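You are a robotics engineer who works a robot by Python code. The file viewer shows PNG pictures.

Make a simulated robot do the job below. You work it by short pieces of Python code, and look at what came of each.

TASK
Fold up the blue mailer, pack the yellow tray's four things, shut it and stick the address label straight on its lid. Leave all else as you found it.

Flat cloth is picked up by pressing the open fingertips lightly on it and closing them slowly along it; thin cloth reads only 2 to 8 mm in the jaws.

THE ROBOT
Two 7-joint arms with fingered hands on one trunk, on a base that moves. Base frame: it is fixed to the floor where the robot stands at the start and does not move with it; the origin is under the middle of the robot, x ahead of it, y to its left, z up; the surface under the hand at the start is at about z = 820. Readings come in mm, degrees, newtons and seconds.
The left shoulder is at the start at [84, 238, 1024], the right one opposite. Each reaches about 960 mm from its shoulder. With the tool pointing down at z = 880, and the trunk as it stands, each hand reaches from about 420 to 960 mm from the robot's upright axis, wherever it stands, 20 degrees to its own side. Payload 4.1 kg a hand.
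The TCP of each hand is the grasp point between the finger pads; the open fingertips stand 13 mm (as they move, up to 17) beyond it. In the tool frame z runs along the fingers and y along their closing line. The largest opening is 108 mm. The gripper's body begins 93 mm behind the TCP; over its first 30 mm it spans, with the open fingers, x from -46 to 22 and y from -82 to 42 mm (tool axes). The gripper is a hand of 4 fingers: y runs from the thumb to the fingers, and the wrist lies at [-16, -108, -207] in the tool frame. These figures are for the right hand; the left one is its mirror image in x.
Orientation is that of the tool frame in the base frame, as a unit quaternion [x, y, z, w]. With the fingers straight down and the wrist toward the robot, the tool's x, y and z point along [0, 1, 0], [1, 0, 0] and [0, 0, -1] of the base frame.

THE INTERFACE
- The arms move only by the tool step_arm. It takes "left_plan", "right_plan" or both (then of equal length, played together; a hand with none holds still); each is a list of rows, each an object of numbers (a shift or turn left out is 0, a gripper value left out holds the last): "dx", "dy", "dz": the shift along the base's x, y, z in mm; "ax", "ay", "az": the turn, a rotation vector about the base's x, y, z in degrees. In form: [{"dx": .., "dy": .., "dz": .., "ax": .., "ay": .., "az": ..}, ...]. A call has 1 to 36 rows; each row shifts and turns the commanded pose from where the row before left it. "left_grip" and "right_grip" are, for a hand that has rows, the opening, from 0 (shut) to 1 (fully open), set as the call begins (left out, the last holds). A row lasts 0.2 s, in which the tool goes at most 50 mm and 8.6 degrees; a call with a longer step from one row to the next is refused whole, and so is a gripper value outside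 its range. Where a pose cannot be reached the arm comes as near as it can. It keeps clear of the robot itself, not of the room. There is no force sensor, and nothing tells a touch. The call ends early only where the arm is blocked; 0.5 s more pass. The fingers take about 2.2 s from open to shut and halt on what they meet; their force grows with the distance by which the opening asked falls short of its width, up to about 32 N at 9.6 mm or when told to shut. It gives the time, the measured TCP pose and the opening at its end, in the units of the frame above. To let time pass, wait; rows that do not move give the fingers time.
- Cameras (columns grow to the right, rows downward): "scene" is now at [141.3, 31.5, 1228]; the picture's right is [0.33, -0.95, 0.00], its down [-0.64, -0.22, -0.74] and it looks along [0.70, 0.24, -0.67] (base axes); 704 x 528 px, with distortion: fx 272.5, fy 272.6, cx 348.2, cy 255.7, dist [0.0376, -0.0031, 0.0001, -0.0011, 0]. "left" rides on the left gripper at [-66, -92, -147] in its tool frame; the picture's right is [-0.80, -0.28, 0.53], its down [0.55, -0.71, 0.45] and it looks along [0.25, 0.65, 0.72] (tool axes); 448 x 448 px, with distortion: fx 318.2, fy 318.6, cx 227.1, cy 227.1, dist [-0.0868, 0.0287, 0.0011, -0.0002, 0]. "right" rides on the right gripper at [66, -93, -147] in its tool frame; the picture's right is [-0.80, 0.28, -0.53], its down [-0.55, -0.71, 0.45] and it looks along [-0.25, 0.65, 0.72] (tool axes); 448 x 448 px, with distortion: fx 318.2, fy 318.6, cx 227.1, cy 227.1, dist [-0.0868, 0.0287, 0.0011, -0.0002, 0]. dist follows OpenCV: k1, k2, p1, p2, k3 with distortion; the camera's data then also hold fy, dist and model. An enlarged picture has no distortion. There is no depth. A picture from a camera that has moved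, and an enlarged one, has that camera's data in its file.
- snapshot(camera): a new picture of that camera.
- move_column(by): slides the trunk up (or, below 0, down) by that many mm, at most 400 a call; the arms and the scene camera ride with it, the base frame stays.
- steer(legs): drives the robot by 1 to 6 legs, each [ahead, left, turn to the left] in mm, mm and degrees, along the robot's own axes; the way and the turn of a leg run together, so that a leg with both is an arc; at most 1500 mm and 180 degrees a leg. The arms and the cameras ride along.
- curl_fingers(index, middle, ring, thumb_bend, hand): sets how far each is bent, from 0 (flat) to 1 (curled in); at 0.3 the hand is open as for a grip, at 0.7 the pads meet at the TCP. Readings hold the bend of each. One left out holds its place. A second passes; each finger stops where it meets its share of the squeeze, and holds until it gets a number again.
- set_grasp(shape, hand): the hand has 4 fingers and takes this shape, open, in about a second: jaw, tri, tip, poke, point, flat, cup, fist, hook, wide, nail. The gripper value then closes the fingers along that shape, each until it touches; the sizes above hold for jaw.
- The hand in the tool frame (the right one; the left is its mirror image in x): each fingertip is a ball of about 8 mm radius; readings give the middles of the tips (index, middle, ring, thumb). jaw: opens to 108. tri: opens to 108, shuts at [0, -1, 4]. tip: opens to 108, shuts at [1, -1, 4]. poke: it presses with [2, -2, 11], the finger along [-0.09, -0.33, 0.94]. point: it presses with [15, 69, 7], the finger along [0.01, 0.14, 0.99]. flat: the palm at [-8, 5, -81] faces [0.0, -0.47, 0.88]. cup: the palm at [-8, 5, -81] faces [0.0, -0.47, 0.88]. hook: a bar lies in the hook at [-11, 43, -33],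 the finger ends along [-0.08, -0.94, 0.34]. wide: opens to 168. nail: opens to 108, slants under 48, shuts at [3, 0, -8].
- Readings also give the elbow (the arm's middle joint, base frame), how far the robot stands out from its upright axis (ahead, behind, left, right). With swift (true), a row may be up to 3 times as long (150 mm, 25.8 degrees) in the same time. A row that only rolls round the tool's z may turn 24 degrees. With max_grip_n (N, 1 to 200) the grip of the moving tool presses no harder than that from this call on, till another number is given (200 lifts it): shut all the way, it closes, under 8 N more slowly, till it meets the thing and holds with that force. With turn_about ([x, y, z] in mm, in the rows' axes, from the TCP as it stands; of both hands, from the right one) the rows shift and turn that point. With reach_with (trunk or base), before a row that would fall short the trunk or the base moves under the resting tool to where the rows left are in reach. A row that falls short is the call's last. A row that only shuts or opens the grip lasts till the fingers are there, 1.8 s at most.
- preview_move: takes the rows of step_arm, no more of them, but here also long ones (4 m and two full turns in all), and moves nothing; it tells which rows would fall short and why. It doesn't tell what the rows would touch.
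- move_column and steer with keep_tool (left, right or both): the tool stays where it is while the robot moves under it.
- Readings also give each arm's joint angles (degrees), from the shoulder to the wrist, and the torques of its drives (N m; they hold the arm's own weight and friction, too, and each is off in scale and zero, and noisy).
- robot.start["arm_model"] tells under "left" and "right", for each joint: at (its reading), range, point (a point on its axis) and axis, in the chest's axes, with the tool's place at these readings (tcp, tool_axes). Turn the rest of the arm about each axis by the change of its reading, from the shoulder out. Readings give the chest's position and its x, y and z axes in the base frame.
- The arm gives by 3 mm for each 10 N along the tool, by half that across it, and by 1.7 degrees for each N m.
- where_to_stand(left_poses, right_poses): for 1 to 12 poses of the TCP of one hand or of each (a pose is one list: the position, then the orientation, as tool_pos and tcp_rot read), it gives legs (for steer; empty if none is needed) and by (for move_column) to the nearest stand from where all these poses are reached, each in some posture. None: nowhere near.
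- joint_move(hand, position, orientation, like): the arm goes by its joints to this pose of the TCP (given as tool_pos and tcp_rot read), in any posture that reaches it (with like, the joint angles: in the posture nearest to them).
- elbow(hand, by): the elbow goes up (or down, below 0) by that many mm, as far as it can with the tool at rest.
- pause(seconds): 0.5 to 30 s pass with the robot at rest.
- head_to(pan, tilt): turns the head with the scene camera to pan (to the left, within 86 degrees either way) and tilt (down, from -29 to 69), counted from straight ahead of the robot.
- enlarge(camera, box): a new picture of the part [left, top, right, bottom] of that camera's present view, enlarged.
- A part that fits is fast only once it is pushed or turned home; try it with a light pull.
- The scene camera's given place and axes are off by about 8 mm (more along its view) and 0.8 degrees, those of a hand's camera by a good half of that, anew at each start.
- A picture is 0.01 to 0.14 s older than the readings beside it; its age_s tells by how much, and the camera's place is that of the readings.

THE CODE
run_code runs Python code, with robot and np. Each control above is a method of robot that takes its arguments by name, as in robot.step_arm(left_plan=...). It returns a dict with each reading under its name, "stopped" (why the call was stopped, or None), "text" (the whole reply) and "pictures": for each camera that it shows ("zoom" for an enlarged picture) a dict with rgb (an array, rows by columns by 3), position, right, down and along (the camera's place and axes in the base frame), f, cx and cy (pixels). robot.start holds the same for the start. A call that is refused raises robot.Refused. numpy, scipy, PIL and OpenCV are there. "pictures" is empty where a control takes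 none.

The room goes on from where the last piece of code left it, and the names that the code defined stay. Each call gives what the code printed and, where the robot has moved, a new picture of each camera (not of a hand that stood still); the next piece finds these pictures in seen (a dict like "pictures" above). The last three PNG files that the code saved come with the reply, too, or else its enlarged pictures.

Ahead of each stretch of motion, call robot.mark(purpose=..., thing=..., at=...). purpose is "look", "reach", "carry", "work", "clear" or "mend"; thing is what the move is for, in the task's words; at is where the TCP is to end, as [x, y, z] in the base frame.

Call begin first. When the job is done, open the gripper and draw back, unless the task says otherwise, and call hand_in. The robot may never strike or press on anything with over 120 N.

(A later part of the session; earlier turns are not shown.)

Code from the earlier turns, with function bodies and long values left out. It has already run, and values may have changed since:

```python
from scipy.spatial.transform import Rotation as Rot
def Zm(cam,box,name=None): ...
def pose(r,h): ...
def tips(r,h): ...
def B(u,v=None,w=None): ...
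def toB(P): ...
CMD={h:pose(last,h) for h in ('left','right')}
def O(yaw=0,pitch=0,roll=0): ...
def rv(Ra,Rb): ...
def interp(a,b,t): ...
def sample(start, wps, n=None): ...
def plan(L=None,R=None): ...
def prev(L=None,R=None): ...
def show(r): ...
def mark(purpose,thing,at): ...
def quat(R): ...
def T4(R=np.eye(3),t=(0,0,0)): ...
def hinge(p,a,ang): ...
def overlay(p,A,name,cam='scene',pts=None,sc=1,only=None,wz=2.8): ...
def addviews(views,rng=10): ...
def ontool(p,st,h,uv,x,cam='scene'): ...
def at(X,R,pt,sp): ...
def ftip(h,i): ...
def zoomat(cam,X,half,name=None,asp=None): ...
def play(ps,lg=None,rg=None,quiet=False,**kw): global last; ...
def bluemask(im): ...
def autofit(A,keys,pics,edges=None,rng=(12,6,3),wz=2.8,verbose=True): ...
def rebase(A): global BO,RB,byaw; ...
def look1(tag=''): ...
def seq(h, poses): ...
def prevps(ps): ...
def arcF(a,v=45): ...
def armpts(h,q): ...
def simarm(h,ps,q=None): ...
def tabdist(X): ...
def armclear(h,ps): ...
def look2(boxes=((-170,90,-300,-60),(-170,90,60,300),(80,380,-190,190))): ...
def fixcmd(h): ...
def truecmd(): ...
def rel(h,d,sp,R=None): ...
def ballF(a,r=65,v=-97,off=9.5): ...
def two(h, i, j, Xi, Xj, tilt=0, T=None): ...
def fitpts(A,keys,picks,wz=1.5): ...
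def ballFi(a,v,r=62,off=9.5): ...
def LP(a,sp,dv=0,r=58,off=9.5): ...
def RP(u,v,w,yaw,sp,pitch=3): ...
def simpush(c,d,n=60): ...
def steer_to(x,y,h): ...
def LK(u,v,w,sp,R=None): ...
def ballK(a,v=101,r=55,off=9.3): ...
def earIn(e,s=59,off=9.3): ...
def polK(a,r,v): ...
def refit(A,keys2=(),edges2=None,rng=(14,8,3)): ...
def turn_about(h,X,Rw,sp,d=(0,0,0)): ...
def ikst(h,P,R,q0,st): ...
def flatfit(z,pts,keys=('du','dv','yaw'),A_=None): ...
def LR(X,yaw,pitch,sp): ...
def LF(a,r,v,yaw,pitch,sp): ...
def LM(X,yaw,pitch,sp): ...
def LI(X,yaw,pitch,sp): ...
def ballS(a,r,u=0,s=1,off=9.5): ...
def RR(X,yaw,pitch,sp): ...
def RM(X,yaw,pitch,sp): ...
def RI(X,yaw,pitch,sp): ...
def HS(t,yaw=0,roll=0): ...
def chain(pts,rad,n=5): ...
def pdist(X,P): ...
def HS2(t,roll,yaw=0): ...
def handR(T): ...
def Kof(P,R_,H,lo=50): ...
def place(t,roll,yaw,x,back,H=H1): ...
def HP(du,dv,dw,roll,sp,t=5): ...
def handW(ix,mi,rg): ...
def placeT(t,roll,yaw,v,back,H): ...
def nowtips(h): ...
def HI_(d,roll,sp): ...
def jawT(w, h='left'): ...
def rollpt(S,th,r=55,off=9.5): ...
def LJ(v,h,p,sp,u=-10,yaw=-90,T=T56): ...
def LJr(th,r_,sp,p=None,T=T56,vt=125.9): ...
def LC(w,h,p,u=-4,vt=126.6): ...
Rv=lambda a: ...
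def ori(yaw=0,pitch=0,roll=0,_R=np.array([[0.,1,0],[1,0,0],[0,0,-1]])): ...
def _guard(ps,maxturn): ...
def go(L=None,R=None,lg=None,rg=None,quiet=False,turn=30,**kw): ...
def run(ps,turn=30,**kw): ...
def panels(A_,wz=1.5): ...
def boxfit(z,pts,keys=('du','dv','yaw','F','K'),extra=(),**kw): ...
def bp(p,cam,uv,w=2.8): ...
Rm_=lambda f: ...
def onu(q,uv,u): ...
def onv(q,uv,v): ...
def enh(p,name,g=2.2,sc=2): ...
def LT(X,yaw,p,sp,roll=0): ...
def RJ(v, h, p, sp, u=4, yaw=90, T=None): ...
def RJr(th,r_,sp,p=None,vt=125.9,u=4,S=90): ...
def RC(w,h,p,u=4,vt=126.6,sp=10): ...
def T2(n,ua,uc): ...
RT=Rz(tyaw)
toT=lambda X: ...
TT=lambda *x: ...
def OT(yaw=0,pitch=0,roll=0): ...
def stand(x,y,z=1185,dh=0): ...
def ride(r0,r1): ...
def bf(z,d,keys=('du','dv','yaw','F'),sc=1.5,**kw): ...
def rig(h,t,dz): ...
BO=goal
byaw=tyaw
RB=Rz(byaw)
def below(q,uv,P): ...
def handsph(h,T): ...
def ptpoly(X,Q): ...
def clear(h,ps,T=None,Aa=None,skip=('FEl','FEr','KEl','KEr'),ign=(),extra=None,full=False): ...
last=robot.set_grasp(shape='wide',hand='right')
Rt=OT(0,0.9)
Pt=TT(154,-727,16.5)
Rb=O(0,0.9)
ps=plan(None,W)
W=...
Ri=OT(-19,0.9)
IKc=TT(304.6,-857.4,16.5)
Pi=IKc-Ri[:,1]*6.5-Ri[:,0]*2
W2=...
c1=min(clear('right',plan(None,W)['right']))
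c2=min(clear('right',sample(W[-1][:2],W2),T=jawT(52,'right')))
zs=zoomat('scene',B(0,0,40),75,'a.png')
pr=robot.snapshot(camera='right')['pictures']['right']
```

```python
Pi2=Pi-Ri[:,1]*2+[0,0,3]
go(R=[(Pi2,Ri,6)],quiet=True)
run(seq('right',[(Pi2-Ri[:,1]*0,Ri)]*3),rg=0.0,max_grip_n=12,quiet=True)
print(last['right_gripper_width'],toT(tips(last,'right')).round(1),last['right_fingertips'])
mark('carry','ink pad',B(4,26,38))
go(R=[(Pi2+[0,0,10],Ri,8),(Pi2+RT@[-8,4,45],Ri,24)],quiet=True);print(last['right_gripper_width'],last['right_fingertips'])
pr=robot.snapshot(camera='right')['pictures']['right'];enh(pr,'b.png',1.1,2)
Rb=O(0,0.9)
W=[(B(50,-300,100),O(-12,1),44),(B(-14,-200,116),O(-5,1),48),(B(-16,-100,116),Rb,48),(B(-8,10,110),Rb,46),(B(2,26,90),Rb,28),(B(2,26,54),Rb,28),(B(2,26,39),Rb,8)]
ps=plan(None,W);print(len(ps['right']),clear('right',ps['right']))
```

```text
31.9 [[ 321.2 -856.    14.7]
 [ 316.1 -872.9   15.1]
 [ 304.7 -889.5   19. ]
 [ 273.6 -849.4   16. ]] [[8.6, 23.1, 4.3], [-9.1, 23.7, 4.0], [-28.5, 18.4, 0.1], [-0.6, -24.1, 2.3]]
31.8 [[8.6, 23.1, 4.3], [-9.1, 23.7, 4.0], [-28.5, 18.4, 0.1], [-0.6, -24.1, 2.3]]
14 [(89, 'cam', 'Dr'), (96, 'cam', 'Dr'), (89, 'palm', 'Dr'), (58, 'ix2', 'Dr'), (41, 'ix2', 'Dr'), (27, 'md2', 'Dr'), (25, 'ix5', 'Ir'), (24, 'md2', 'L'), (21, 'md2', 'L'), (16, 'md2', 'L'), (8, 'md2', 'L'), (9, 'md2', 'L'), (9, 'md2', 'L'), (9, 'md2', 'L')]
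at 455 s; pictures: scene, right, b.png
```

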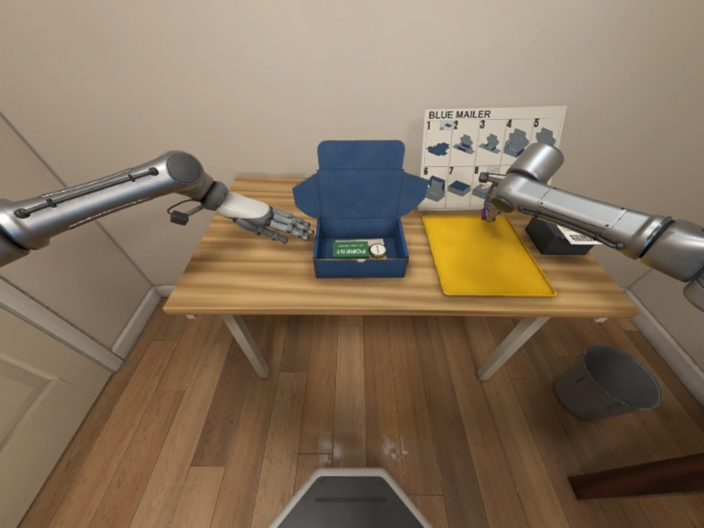

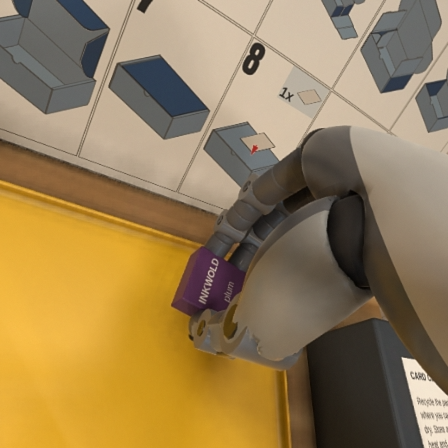

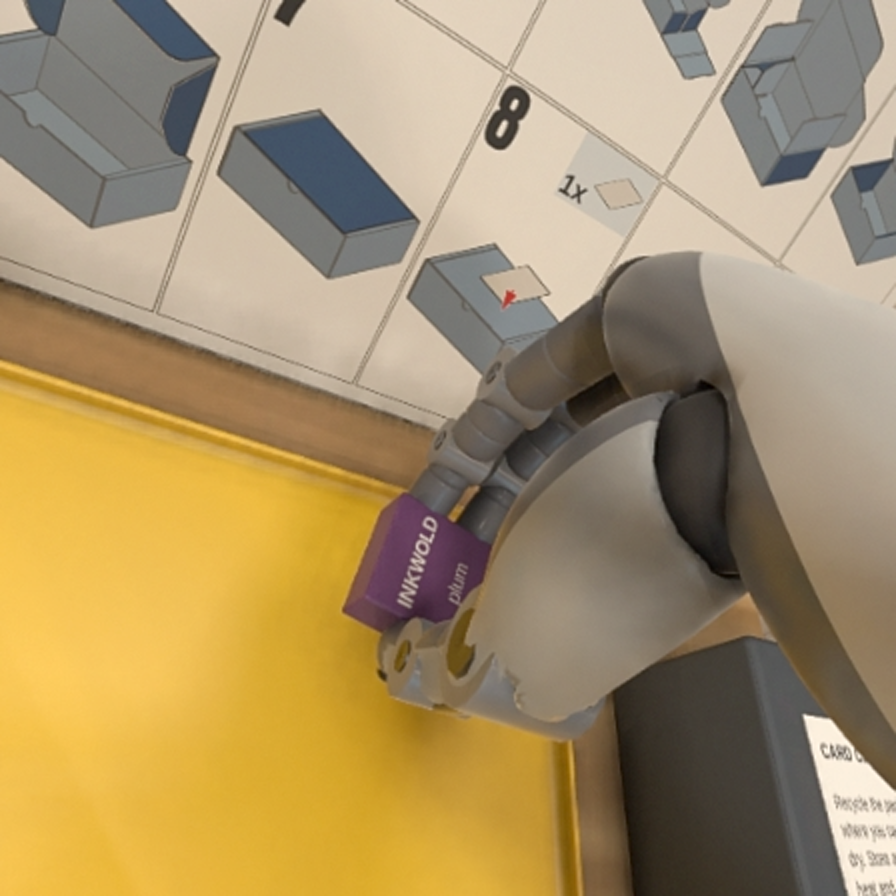

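```python
go(R=W,quiet=True);print(toB(pose(last,'right')[0]).round(1),toB(CMD['right'][0]).round(1))
mark('clear','ink pad',B(-20,-60,125))
run(seq('right',[CMD['right']]*2),rg=0.27,quiet=True);print(last['right_gripper_width'])
W2=[(B(2,26,54),Rb,15),(B(-6,15,105),Rb,36),(B(-25,-100,130),Rb,48),(B(-40,-200,150),Rb,48)]
print(min(clear('right',plan(None,W2)['right'],T=jawT(50,'right'))))
go(R=W2)
zs=zoomat('scene',B(0,0,110),95,'a.png');enh(zs,'a.png',1.3,1.5)
```

```text
[ 2.3 27.6 41.5] [ 2. 26. 39.]
46.2
(3, 'md2', 'L')
t 462.6 stopped None
  left B [-50.1 233.4  86.3] err [ 1.2  0.2 -1.7] [0.  0.2 0. ] flat 103.7 q [56, 63, -54, 102, 109, -59, -44]
     tips [[-55.2, 132.8, 120.6], [-30.5, 122.8, 117.3], [-6.2, 133.0, 121.6], [-59.9, 182.1, 120.9]]
  right B [ -38.2 -199.1  150.3] err [1.8 0.9 0.3] [ 0.1 -0.1 -0.5] wide 45.7 q [57, 63, -58, 125, 44, -80, 74]
     tips [[-7.7, -190.4, 146.6], [-8.0, -209.8, 145.6], [-8.4, -226.4, 150.1], [-68.8, -202.2, 147.0]]
  elbows [-332.  548.  314.] [-342. -494.  317.]
at 463 s; pictures: scene, right, a.png
```

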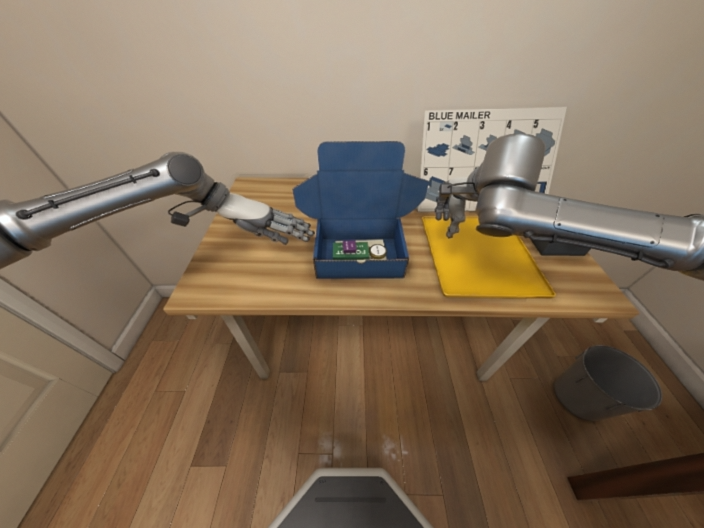

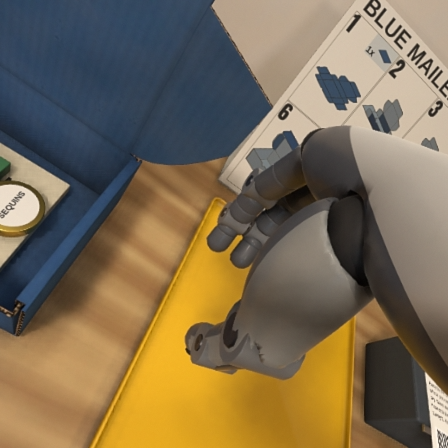

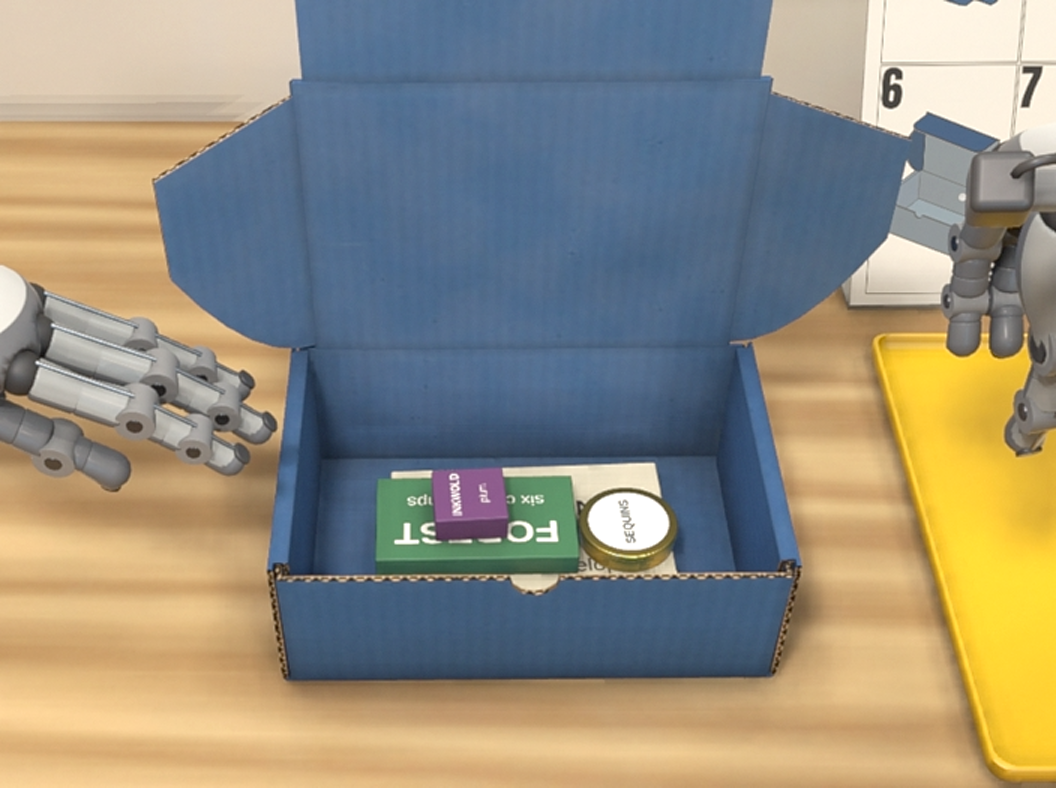

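```python
z2=zoomat('scene',B(70,0,230),80);enh(z2,'b.png',1.3,1.5)
d={('F',2):(279,578),('F',1):(791,574),('Sl',1):(271,568),('Sl',0):(286,677),('Sr',1):(799,565),('Sr',0):(775,673),('Sl',2):(294,349),('Sr',2):(750,342),('L',2):(290,81),('L',1):(772,77),('Dl',5):(153,181),('Dl',4):(170,279),('Dr',5):(910,139)}
A=rebase(bf(zs,d,keys=('du','dv','yaw','F','K','L','Dl','Dr')))
overlay(z2,A,'a.png',sc=1.5,only=['L','U','Dl','Dr'])
print(toT(BO),byaw)
z3=Zm('scene',[470,160,560,215]);enh(z3,'c.png',1.0,1.5)
```

```text
{'du': -0.0, 'dv': -0.1, 'yaw': 0.2, 'F': 85.4, 'K': 89.3, 'L': 2.4, 'Dl': 24.8, 'Dr': 0.5} [-0.1  0.2  0.5 -0.3  0.1  0.4  0.2  1.4 -0.  -0.5 -0.9  1.   0.3 -2.  -0.6 -0.4  0.3  0.1 -0.3  0.2 -0.1 -0.2  0.3  0.1  0.2 -0.1]
[ 174.46 -470.62    0.  ] 12.694605861868814
at 463 s; pictures: b.png, a.png, c.png
```

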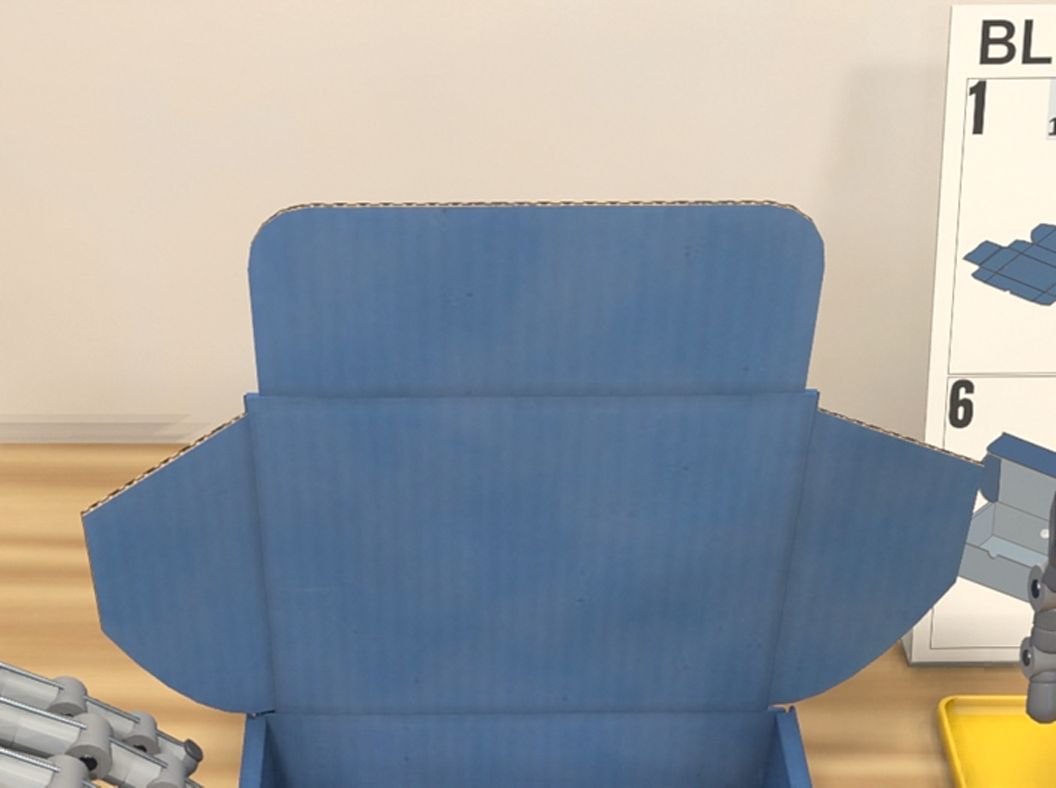

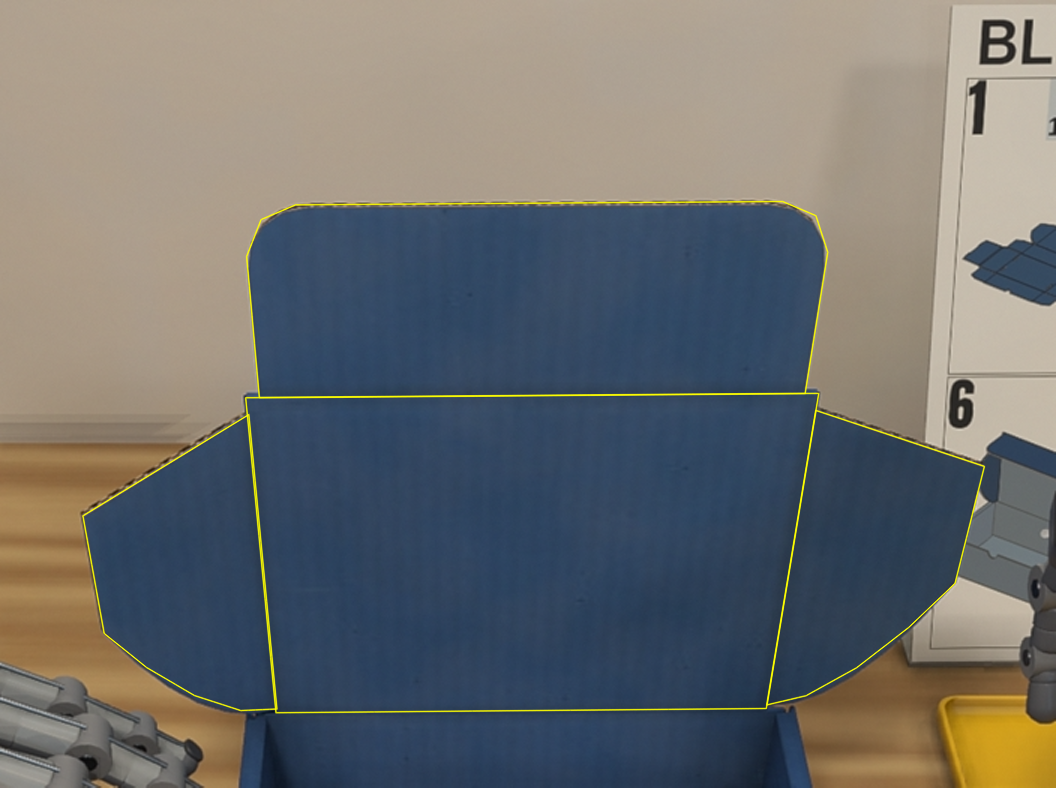

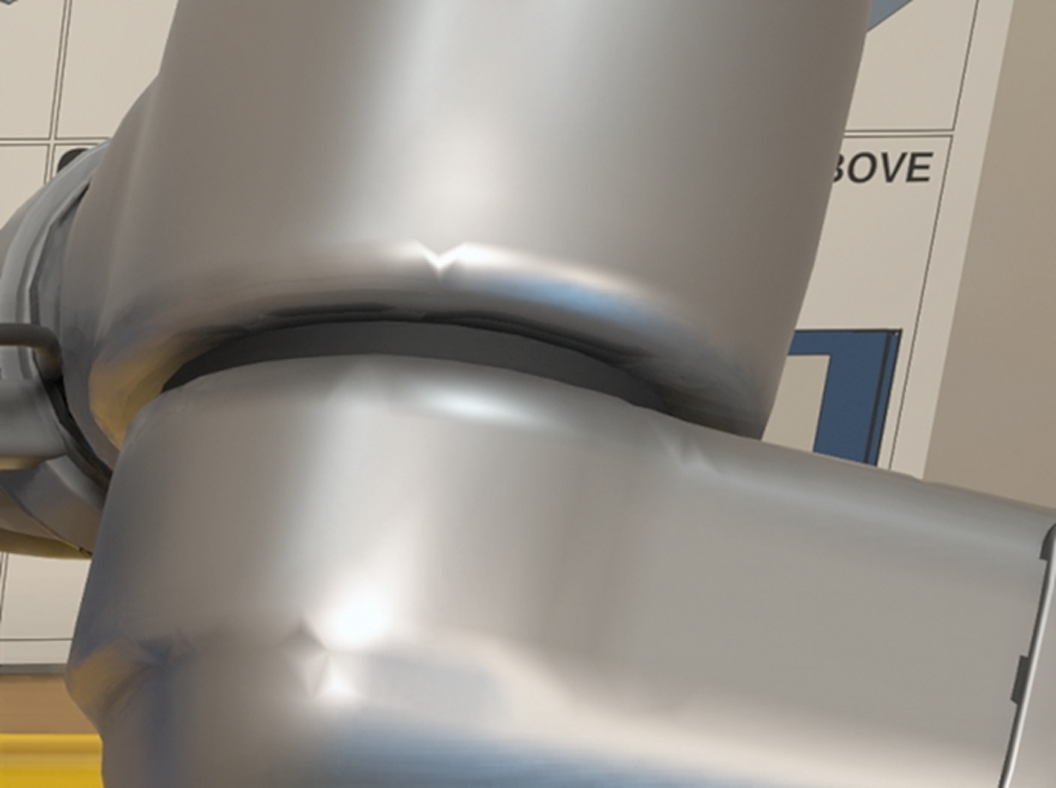

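```python
def OF(h,az,el=0,roll=0):
    s=1 if h=='right' else -1;a_,e_=np.radians([az,el])
    f=np.array([np.cos(a_)*np.cos(e_),s*np.sin(a_)*np.cos(e_),-np.sin(e_)]);n=np.array([-np.sin(a_),s*np.cos(a_),0.])
    n=Rot.from_rotvec(f*np.radians(-s*roll)).apply(n)   # roll>0 turns the palm downward
    y=0.7705*f-0.6374*n;z=0.6374*f+0.7705*n;return RB@np.array([np.cross(y,z),y,z]).T
TF={'right':np.array([[12.3,103.5,-26.6],[-11.3,114.8,-21],[-35.2,105.5,-25.9],[13.5,52.9,-29.9]])};TF['left']=TF['right']*[-1,1,1]
def FT(h,X,R_,sp,k=1): return at(B(X),R_,TF[h][k],sp)
Cc=np.array([73.,229.])
def t1(phi,sig=8,over=5,dl=22):
    p,s=np.radians([phi,sig]);d=np.array([-np.sin(p),np.cos(p)]);n=np.array([np.cos(p),np.sin(p)])
    if phi<=90-sig: T=Cc+72*d+dl*np.array([np.cos(s),-np.sin(s)])+9*np.array([np.sin(s),np.cos(s)])
    else: T=Cc+(72-dl)*d+9*n
    return T+over*np.array([0.25*min(1,phi/70),-1])
R1=O(-12,32)
T1=[FT('left',(t1(ph,over=ov)[0],10,t1(ph,over=ov)[1]),R1,sp) for ph,ov,sp in [(2,-14,30),(2,1,8),(12,4,10),(25,5,14),(45,5,18),(65,5,20),(82,5,20),(100,4,18),(120,4,16),(138,4,12)]]
appr=[(B(-75,235,150),O(-70,10),40),(B(-70,120,255),O(-35,24),48),T1[0]]
ps=plan(appr);print(len(ps['left']),prev(appr)[1][:200]);print(clear('left',ps['left']))
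ps=plan(appr+T1[1:]);print(len(ps['left']),prev(appr+T1[1:])[1][:200],[o[0].round().tolist() for o in simarm('left',ps['left'])[::4]])
st0=(*last['robot x, y, heading'],last['chest position'][2])
for h in ('right','left'):
  s=-1 if h=='right' else 1
  for el,ro in [(0,0),(20,0),(20,25)]:
    for X in [(100,s*168,184),(35,s*113,184),(-28,s*113,117)]:
        w=FT(h,X,OF(h,35,el,ro),10);q,e=ikst(h,w[0],w[1],np.array(last[h+'_joint angles']),st0);print(h,el,ro,X,q.round().tolist(),round(e,1))
```

```text
12 every row is in reach
left fingertips at the last pose, as now bent (base frame): [[545.0, 364.0, 1138.0], [557.0, 388.0, 1140.0], [547.0, 413.0, 1140.0], [501.0, 363.0, 1115.0]]
[(48, 'rg4', 'Dl'), (46, 'rg5', 'Dl'), (44, 'rg5', 'Dl'), (51, 'rg5', 'Dl'), (54, 'rg5', 'U'), (47, 'rg5', 'U'), (45, 'rg5', 'U'), (37, 'rg5', 'U'), (23, 'rg5', 'U'), (13, 'md5', 'U'), (12, 'md5', 'U'), (9, 'ix5', 'U')]
23 every row is in reach
left fingertips at the last pose, as now bent (base frame): [[487.0, 351.0, 1011.0], [498.0, 375.0, 1013.0], [489.0, 400.0, 1013.0], [442.0, 350.0, 988.0]] [[54.0, 67.0, -51.0, 109.0, 106.0, -54.0, -34.0], [52.0, 69.0, -50.0, 130.0, 59.0, -44.0, 29.0], [57.0, 48.0, -55.0, 129.0, 20.0, -72.0, 65.0], [62.0, 34.0, -64.0, 117.0, 5.0, -82.0, 77.0], [59.0, 34.0, -67.0, 123.0, 0.0, -87.0, 80.0], [47.0, 30.0, -67.0, 121.0, -11.0, -85.0, 76.0]]
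right 0 0 (100, -168, 184) [20.0, 40.0, -14.0, 110.0, 84.0, -29.0, 57.0] 0.0
right 0 0 (35, -113, 184) [16.0, 43.0, -27.0, 123.0, 51.0, -18.0, 87.0] 0.0
right 0 0 (-28, -113, 117) [4.0, 42.0, -29.0, 126.0, 53.0, -14.0, 77.0] 0.0
right 20 0 (100, -168, 184) [30.0, 50.0, -22.0, 114.0, 70.0, -43.0, 89.0] 0.0
right 20 0 (35, -113, 184) [27.0, 52.0, -30.0, 127.0, 50.0, -40.0, 108.0] 0.0
right 20 0 (-28, -113, 117) [17.0, 54.0, -37.0, 132.0, 35.0, -32.0, 114.0] 0.0
right 20 25 (100, -168, 184) [33.0, 55.0, -29.0, 114.0, 69.0, -41.0, 68.0] 0.0
right 20 25 (35, -113, 184) [30.0, 56.0, -35.0, 127.0, 50.0, -41.0, 88.0] 0.0
right 20 25 (-28, -113, 117) [22.0, 61.0, -46.0, 131.0, 30.0, -30.0, 100.0] 0.0
left 0 0 (100, 168, 184) [19.0, 27.0, -10.0, 113.0, 69.0, -37.0, 62.0] 0.0
left 0 0 (35, 113, 184) [14.0, 29.0, -23.0, 124.0, 45.0, -30.0, 84.0] 0.0
left 0 0 (-28, 113, 117) [21.0, 54.0, -39.0, 118.0, 164.0, 1.0, -20.0] 23.0
left 20 0 (100, 168, 184) [34.0, 51.0, -33.0, 116.0, 57.0, -37.0, 103.0] 0.0
left 20 0 (35, 113, 184) [27.0, 40.0, -29.0, 128.0, 42.0, -50.0, 110.0] 0.0
left 20 0 (-28, 113, 117) [13.0, 34.0, -28.0, 134.0, 36.0, -50.0, 101.0] 0.0
left 20 25 (100, 168, 184) [35.0, 53.0, -35.0, 116.0, 57.0, -40.0, 80.0] 0.0
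left 20 25 (35, 113, 184) [34.0, 52.0, -42.0, 128.0, 39.0, -43.0, 98.0] 0.0
left 20 25 (-28, 113, 117) [26.0, 55.0, -51.0, 131.0, 19.0, -36.0, 109.0] 0.0
at 463 s; pictures: scene
```

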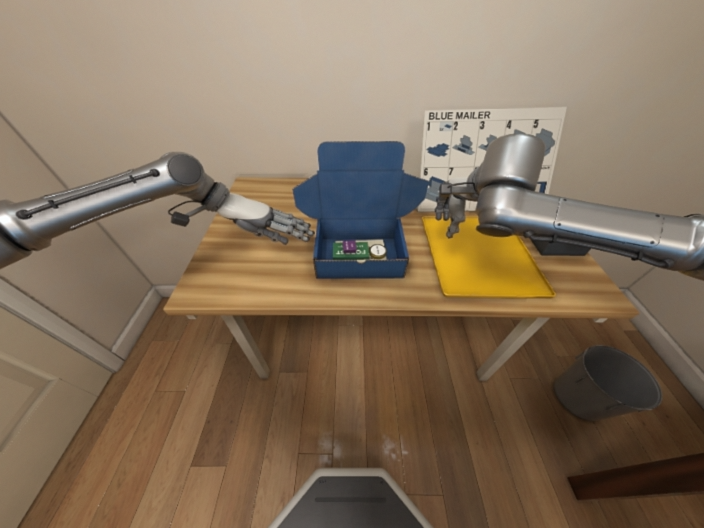

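```python
def t2(h,D,az=35,dl=26,a_=105,off=0,lam=1.7,el=20,ro=10,sp=10):
    s=-1 if h=='right' else 1;D_,z_,l_=np.radians([D,az,lam])
    # in lid frame: p = forward of the lid plane, w = outward of the hinge line
    if D<=90-az: p=67.5*np.sin(D_)-dl*np.cos(z_)-(9+off)*np.sin(z_);w=67.5*np.cos(D_)-dl*np.sin(z_)+(9+off)*np.cos(z_)
    else: p=(67.5-dl)*np.sin(D_)-(9+off)*np.cos(D_);w=(67.5-dl)*np.cos(D_)+(9+off)*np.sin(D_)
    X=(77.4-a_*np.sin(l_)-p*np.cos(l_),s*(105+w),79+a_*np.cos(l_)-p*np.sin(l_))
    return FT(h,X,OF(h,az,el,ro),sp)
Rso=t2('right',0,off=30,sp=30)
print(toB(Rso[0]).round(),np.linalg.norm(rv(CMD['right'][1],Rso[1])))
Rw_=[(B(-25,-260,175),interp(CMD['right'],Rso[:2],0.5)[1],30),Rso]
ps=plan(appr,Rw_);print(len(ps['left']),prev(appr,Rw_)[1][:100]);cr=clear('right',ps['right']);print(cr,clear('right',[Rso],T=TF['right']),armclear('right',ps['right']));cl=min(clear('left',ps['left']))
assert min(cr)[0]>10 and cl[0]>5
mark('reach','blue mailer: tuck flap (left hand), right dust flap (right hand)',T1[1][0])
go(L=appr,R=Rw_,turn=130,quiet=True)
last=robot.set_grasp(shape='flat',hand='right');show(last)
zs=zoomat('scene',B(60,0,230),100,'a.png');pr=robot.snapshot(camera='right')['pictures']['right'];enh(pr,'b.png',1.2,2)
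```

```text
[   7. -157.  207.] 70.67671577652015
12 every row is in reach
left fingertips at the last pose, as now bent (base frame): [[545.0, 364.0, 11
[(62, 'ix2', 'Dr'), (67, 'ix2', 'Dr'), (75, 'ix2', 'Dr'), (83, 'ix4', 'Dr'), (90, 'ix4', 'Dr'), (96, 'ix5', 'Dr'), (80, 'ix5', 'Dr'), (64, 'ix5', 'Dr'), (50, 'ix5', 'Dr'), (37, 'ix4', 'Dr'), (27, 'ix4', 'Dr'), (14, 'md3', 'Dr')] [(19, 'th5', 'Dr')] (272, array([ 38.,  63., -37., 111.,  80., -30.,  78.]))
t 467.0 stopped None
  left B [  9.4  16.3 240.8] err [ 2.7 -0.6 -1.4] [-0.   0.1 -0.2] flat 103.7 q [60, 32, -59, 117, 5, -83, 73]
     tips [[78.5, -12.0, 316.7], [95.4, 8.7, 319.1], [90.1, 36.3, 318.5], [35.9, -3.2, 294.2]]
  right B [   9.2 -157.9  208. ] err [ 1.9 -0.7  1.2] [0.1 0.3 0.1] flat 103.6 q [38, 63, -36, 111, 80, -31, 78]
     tips [[111.3, -185.0, 210.5], [117.5, -187.1, 184.9], [101.3, -195.7, 168.0], [62.7, -183.1, 221.4]]
at 467 s; pictures: scene, right, left, a.png, b.png
```

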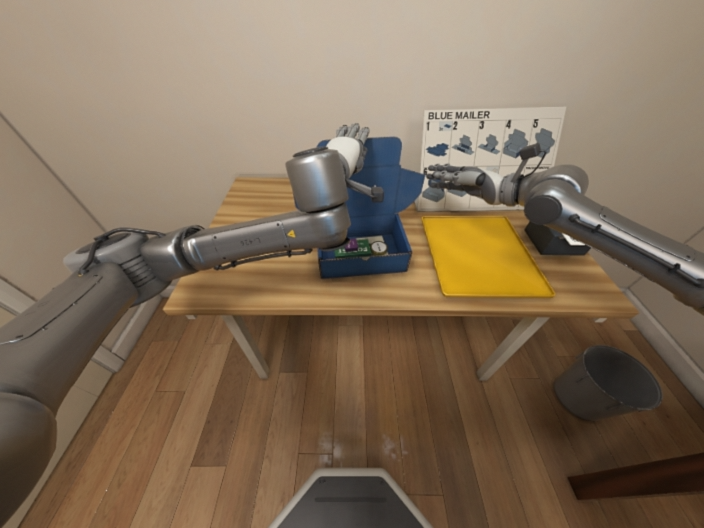

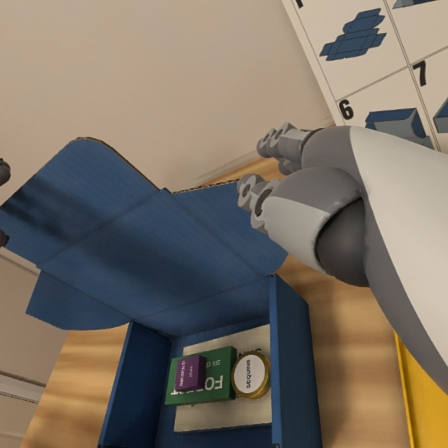

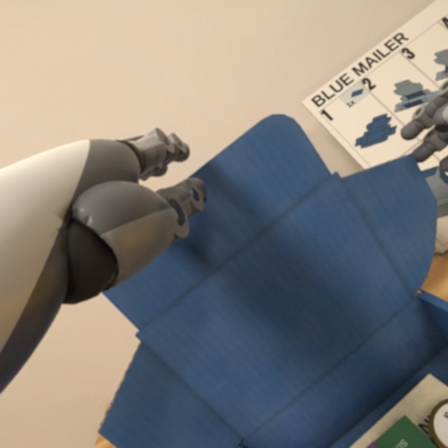

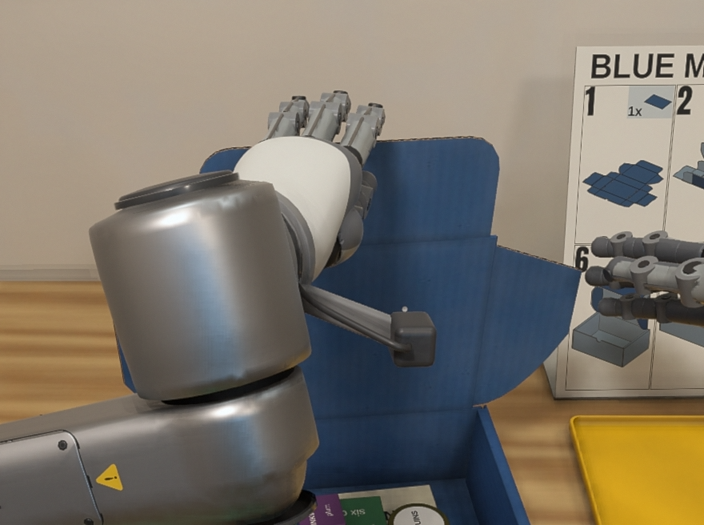

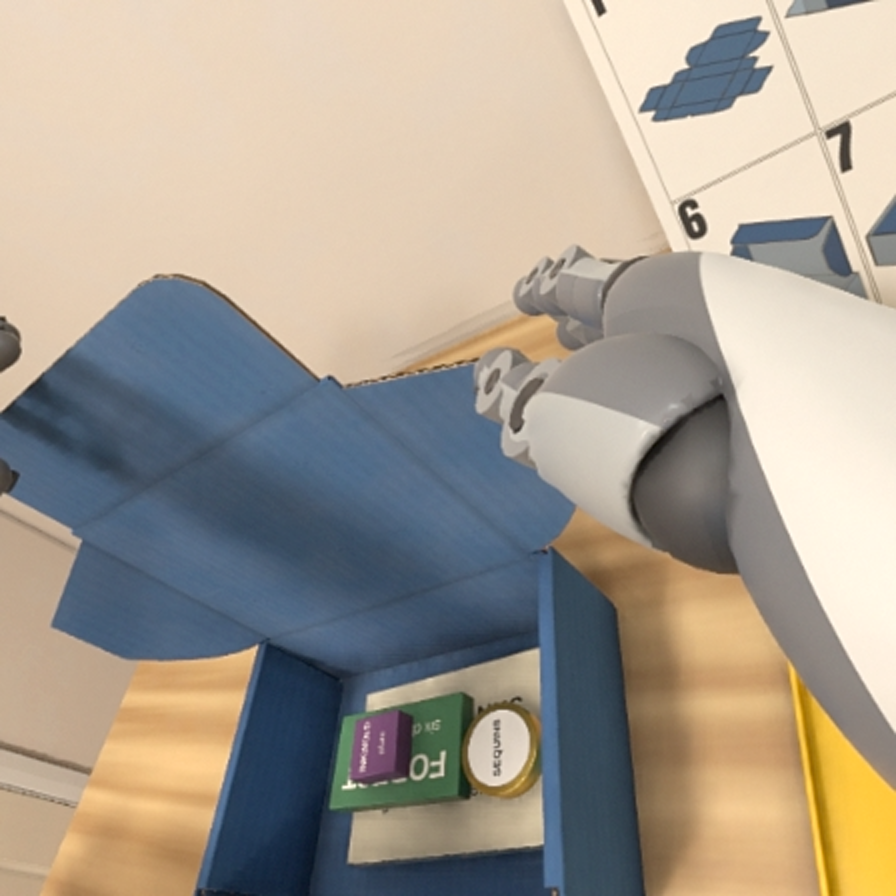

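```python
z=zoomat('scene',B(10,-20,60),70);enh(z,'a.png',1.3,1.5)
z2=zoomat('scene',B(70,-60,220),60);enh(z2,'b.png',1.3,1.5)
pl=robot.snapshot(camera='left')['pictures']['left'];enh(pl,'c.png',1.2,2)
```

```text
at 467 s; pictures: a.png, b.png, c.png
```

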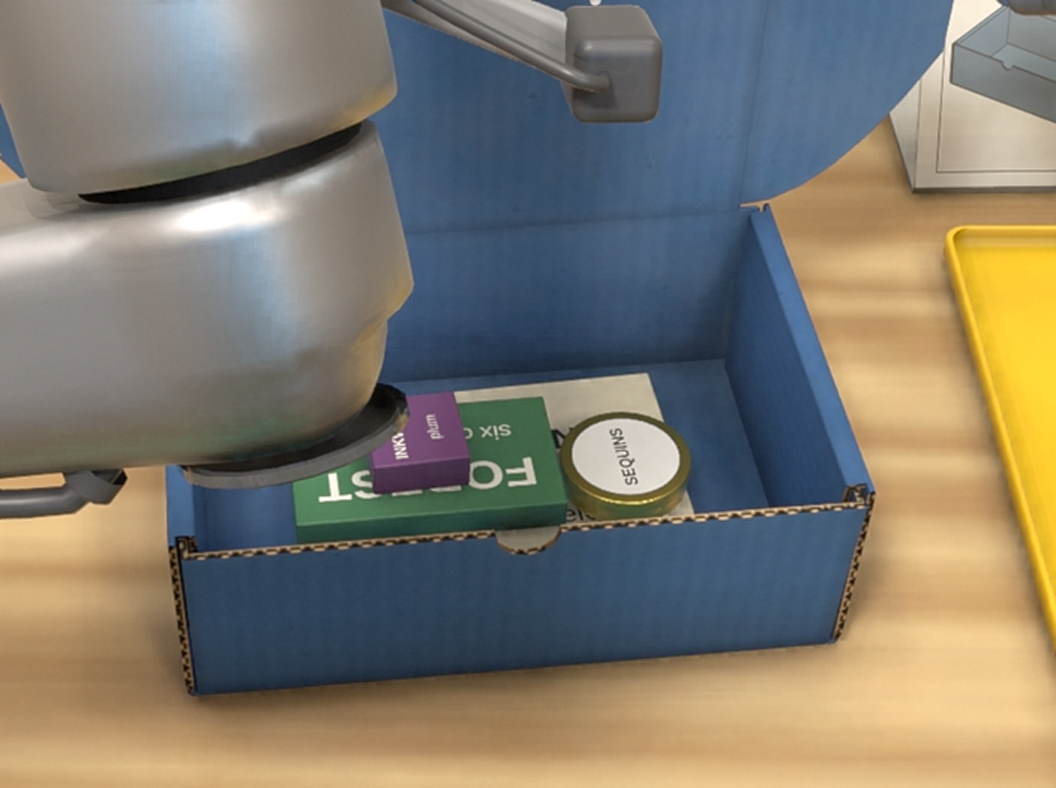

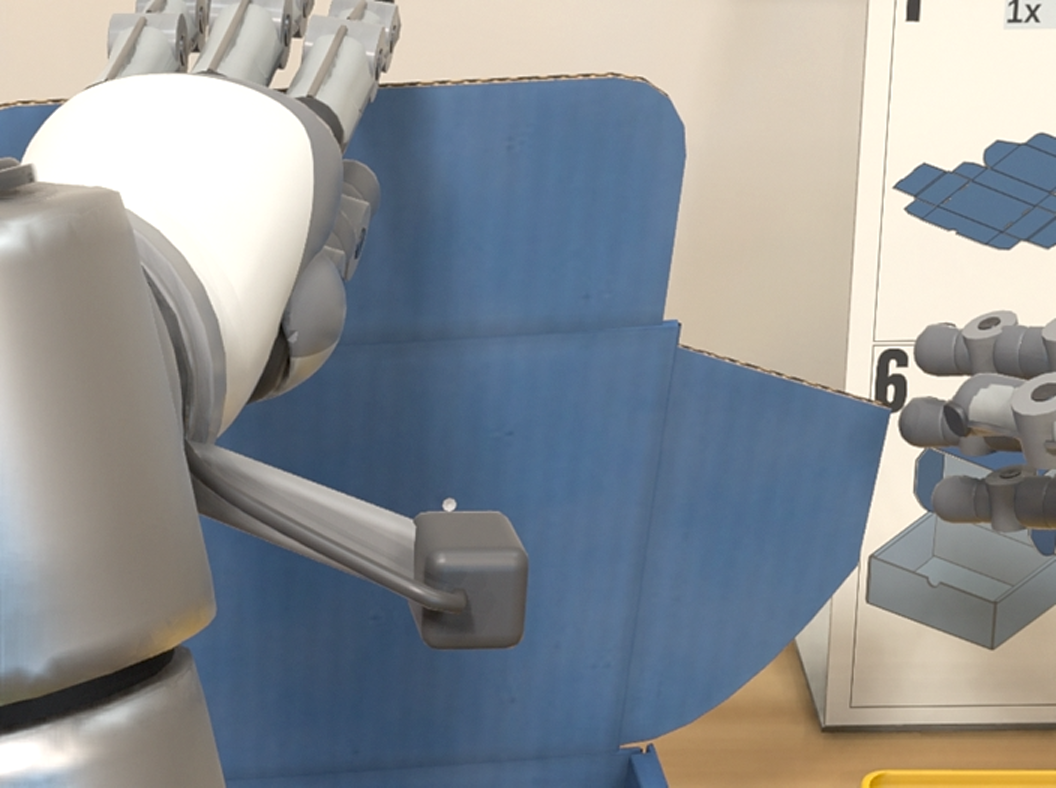

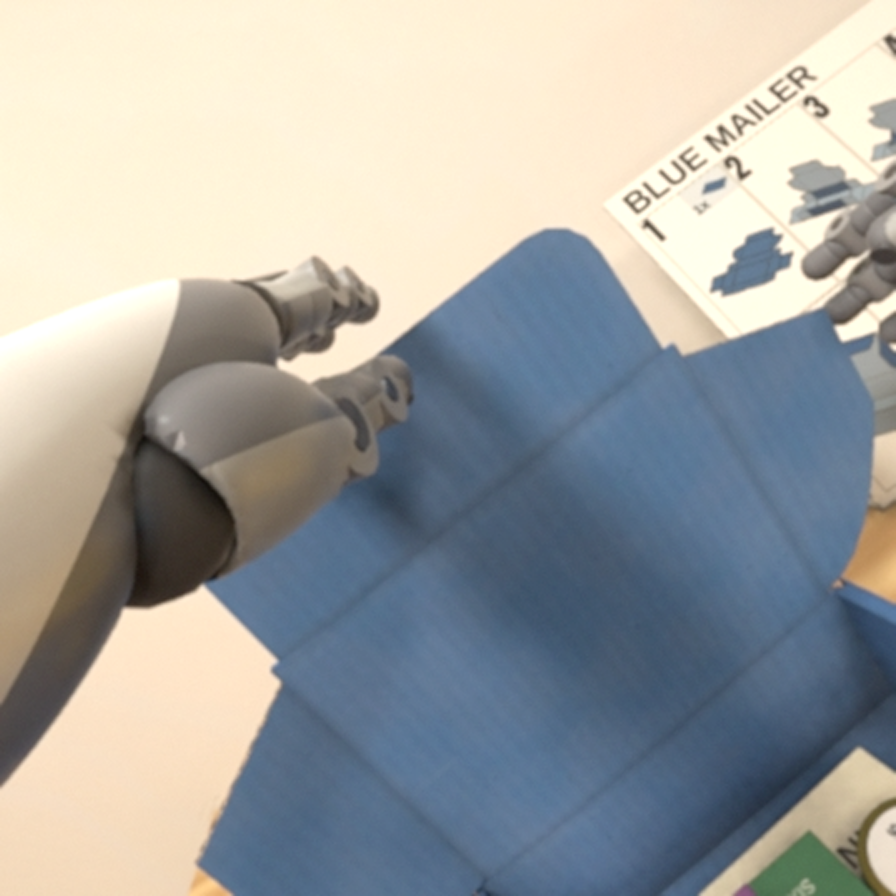

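```python
def pk(z,cam,d,sc): return [(z,cam,n,i,((uv[0]+.5)/sc-.5,(uv[1]+.5)/sc-.5)) for (n,i),uv in d.items()]
picks=pk(z,'scene',{('F',2):(186,556),('F',1):(861,505),('Sl',1):(173,543),('Sl',0):(191,690),('Sr',1):(871,493),('Sr',0):(838,640),('Sr',2):(768,205)},1.5)+pk(z2,'scene',{('L',1):(679,323),('Dr',5):(889,409),('Dr',4):(861,558)},1.5)+pk(pl,'left',{('L',1):(672,347),('L',2):(274,669),('Dl',5):(199,861),('Dr',5):(826,311)},2)
A2=fitpts(A,['du','dv','yaw','F','K','L','Dr','Dl'],picks);A=rebase(A2);print(toT(BO),byaw)
overlay(z2,A,'a.png',sc=1.5,only=['L','U','Dr']);print(panels(A)['U'].round(1).tolist());show(last)
```

```text
{'du': 10.0, 'dv': -5.1, 'yaw': 5.4, 'F': 85.4, 'K': 90.6, 'L': 0.0, 'Dr': -0.5, 'Dl': 25.2} [-0.6  0.4  0.8 -0.6 -0.2  0.6 -0.2  1.7 -0.1 -1.1 -1.   0.3 -1.7 -0.8  0.1  0.9  0.4  0.4 -2.   2.9  1.4 -1.4  0.8 -0.4  1.8 -0.6 -1.8 -1.8]
[ 184.55 -475.55    0.  ] 18.0758776061485
[[74.1, -100.0, 229.0], [73.5, -100.0, 283.0], [73.4, -94.0, 296.0], [73.3, -82.0, 301.0], [73.3, 82.0, 301.0], [73.4, 94.0, 296.0], [73.5, 100.0, 283.0], [74.1, 100.0, 229.0]]
t 467.0 stopped None
  left B [  1.4  21.4 240.8] err [ 2.6 -0.8 -1.4] [-0.   0.1 -0.2] flat 103.7 q [60, 32, -59, 117, 5, -83, 73]
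     tips [[67.6, -13.2, 316.7], [86.3, 5.8, 319.1], [83.7, 33.7, 318.5], [26.0, -0.5, 294.2]]
  right B [ -15.1 -152.   208. ] err [ 1.8 -0.9  1.2] [0.1 0.3 0.1] flat 103.6 q [38, 63, -36, 111, 80, -31, 78]
     tips [[84.0, -188.6, 210.5], [90.0, -191.3, 184.9], [73.0, -198.3, 168.0], [35.8, -182.2, 221.4]]
at 467 s; pictures: a.png
```

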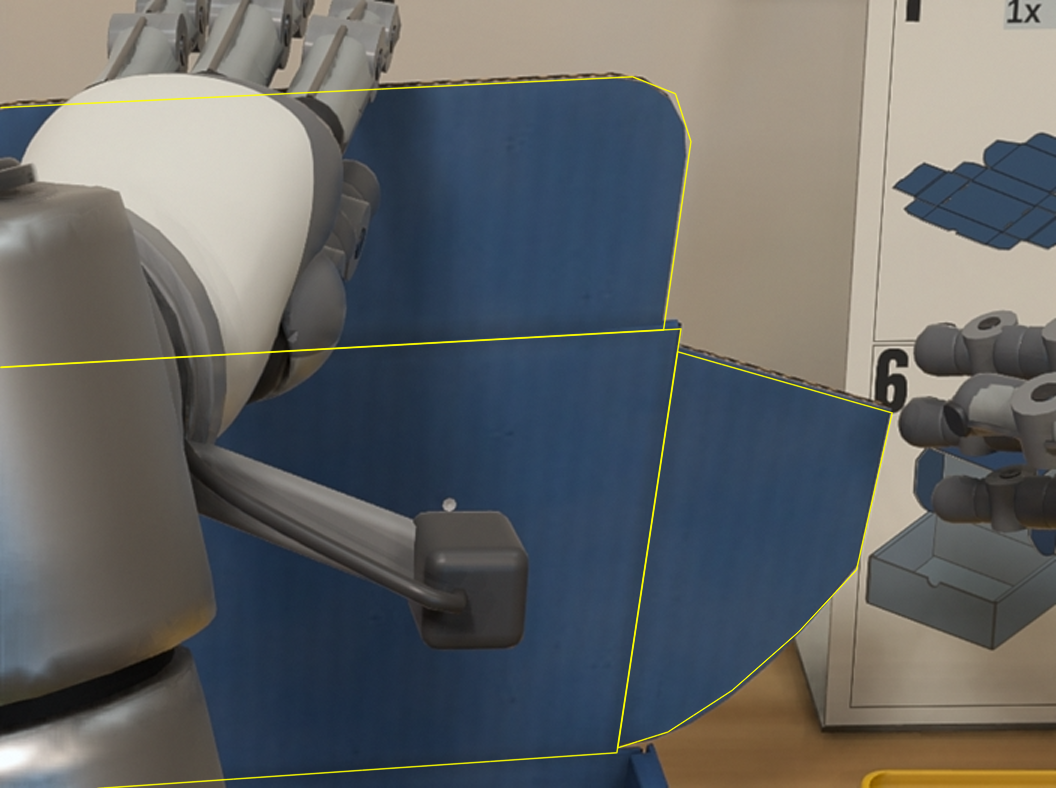

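```python
Cc=np.array([74.5,229.5]);R1=O(-14,32)
def T1w(ph,ov,sp): X=t1(ph,over=ov);return FT('left',(X[0],10,X[1]),R1,sp)
W=[T1w(*x) for x in [(1,-10,14),(2,1,8),(12,4,10),(25,5,14),(45,5,18),(62,5,18)]]
mark('work','blue mailer: fold the tuck flap',T1w(138,4,10)[0])
go(L=W)
zs=zoomat('scene',B(60,0,200),100,'a.png');pr=robot.snapshot(camera='right')['pictures']['right'];overlay(pr,{**A,'U':62},'b.png','right',sc=2,only=['L','U','Dr','Dl','floor'])
```

```text
t 469.1 stopped None
  left B [-50.1  17.6 186. ] err [ 1.2 -2.3  0.5] [-0.4 -1.4  0.2] flat 0.0 q [55, 29, -67, 121, -7, -91, 79]
     tips [[16.4, -12.4, 266.8], [34.7, 7.9, 268.2], [28.8, 34.2, 264.1], [-27.1, -2.4, 239.1]]
  right B [ -14.1 -150.6  207.7] err [2.8 0.5 0.9] [0.2 0.4 0.2] flat 0.0 q [38, 62, -36, 111, 80, -31, 78]
     tips [[87.7, -189.5, 211.3], [93.3, -193.1, 184.3], [79.1, -203.5, 166.4], [37.9, -183.7, 221.9]]
  elbows [-237.  408.  188.] [-460. -471.  247.]
at 469 s; pictures: scene, right, left, a.png, b.png
```

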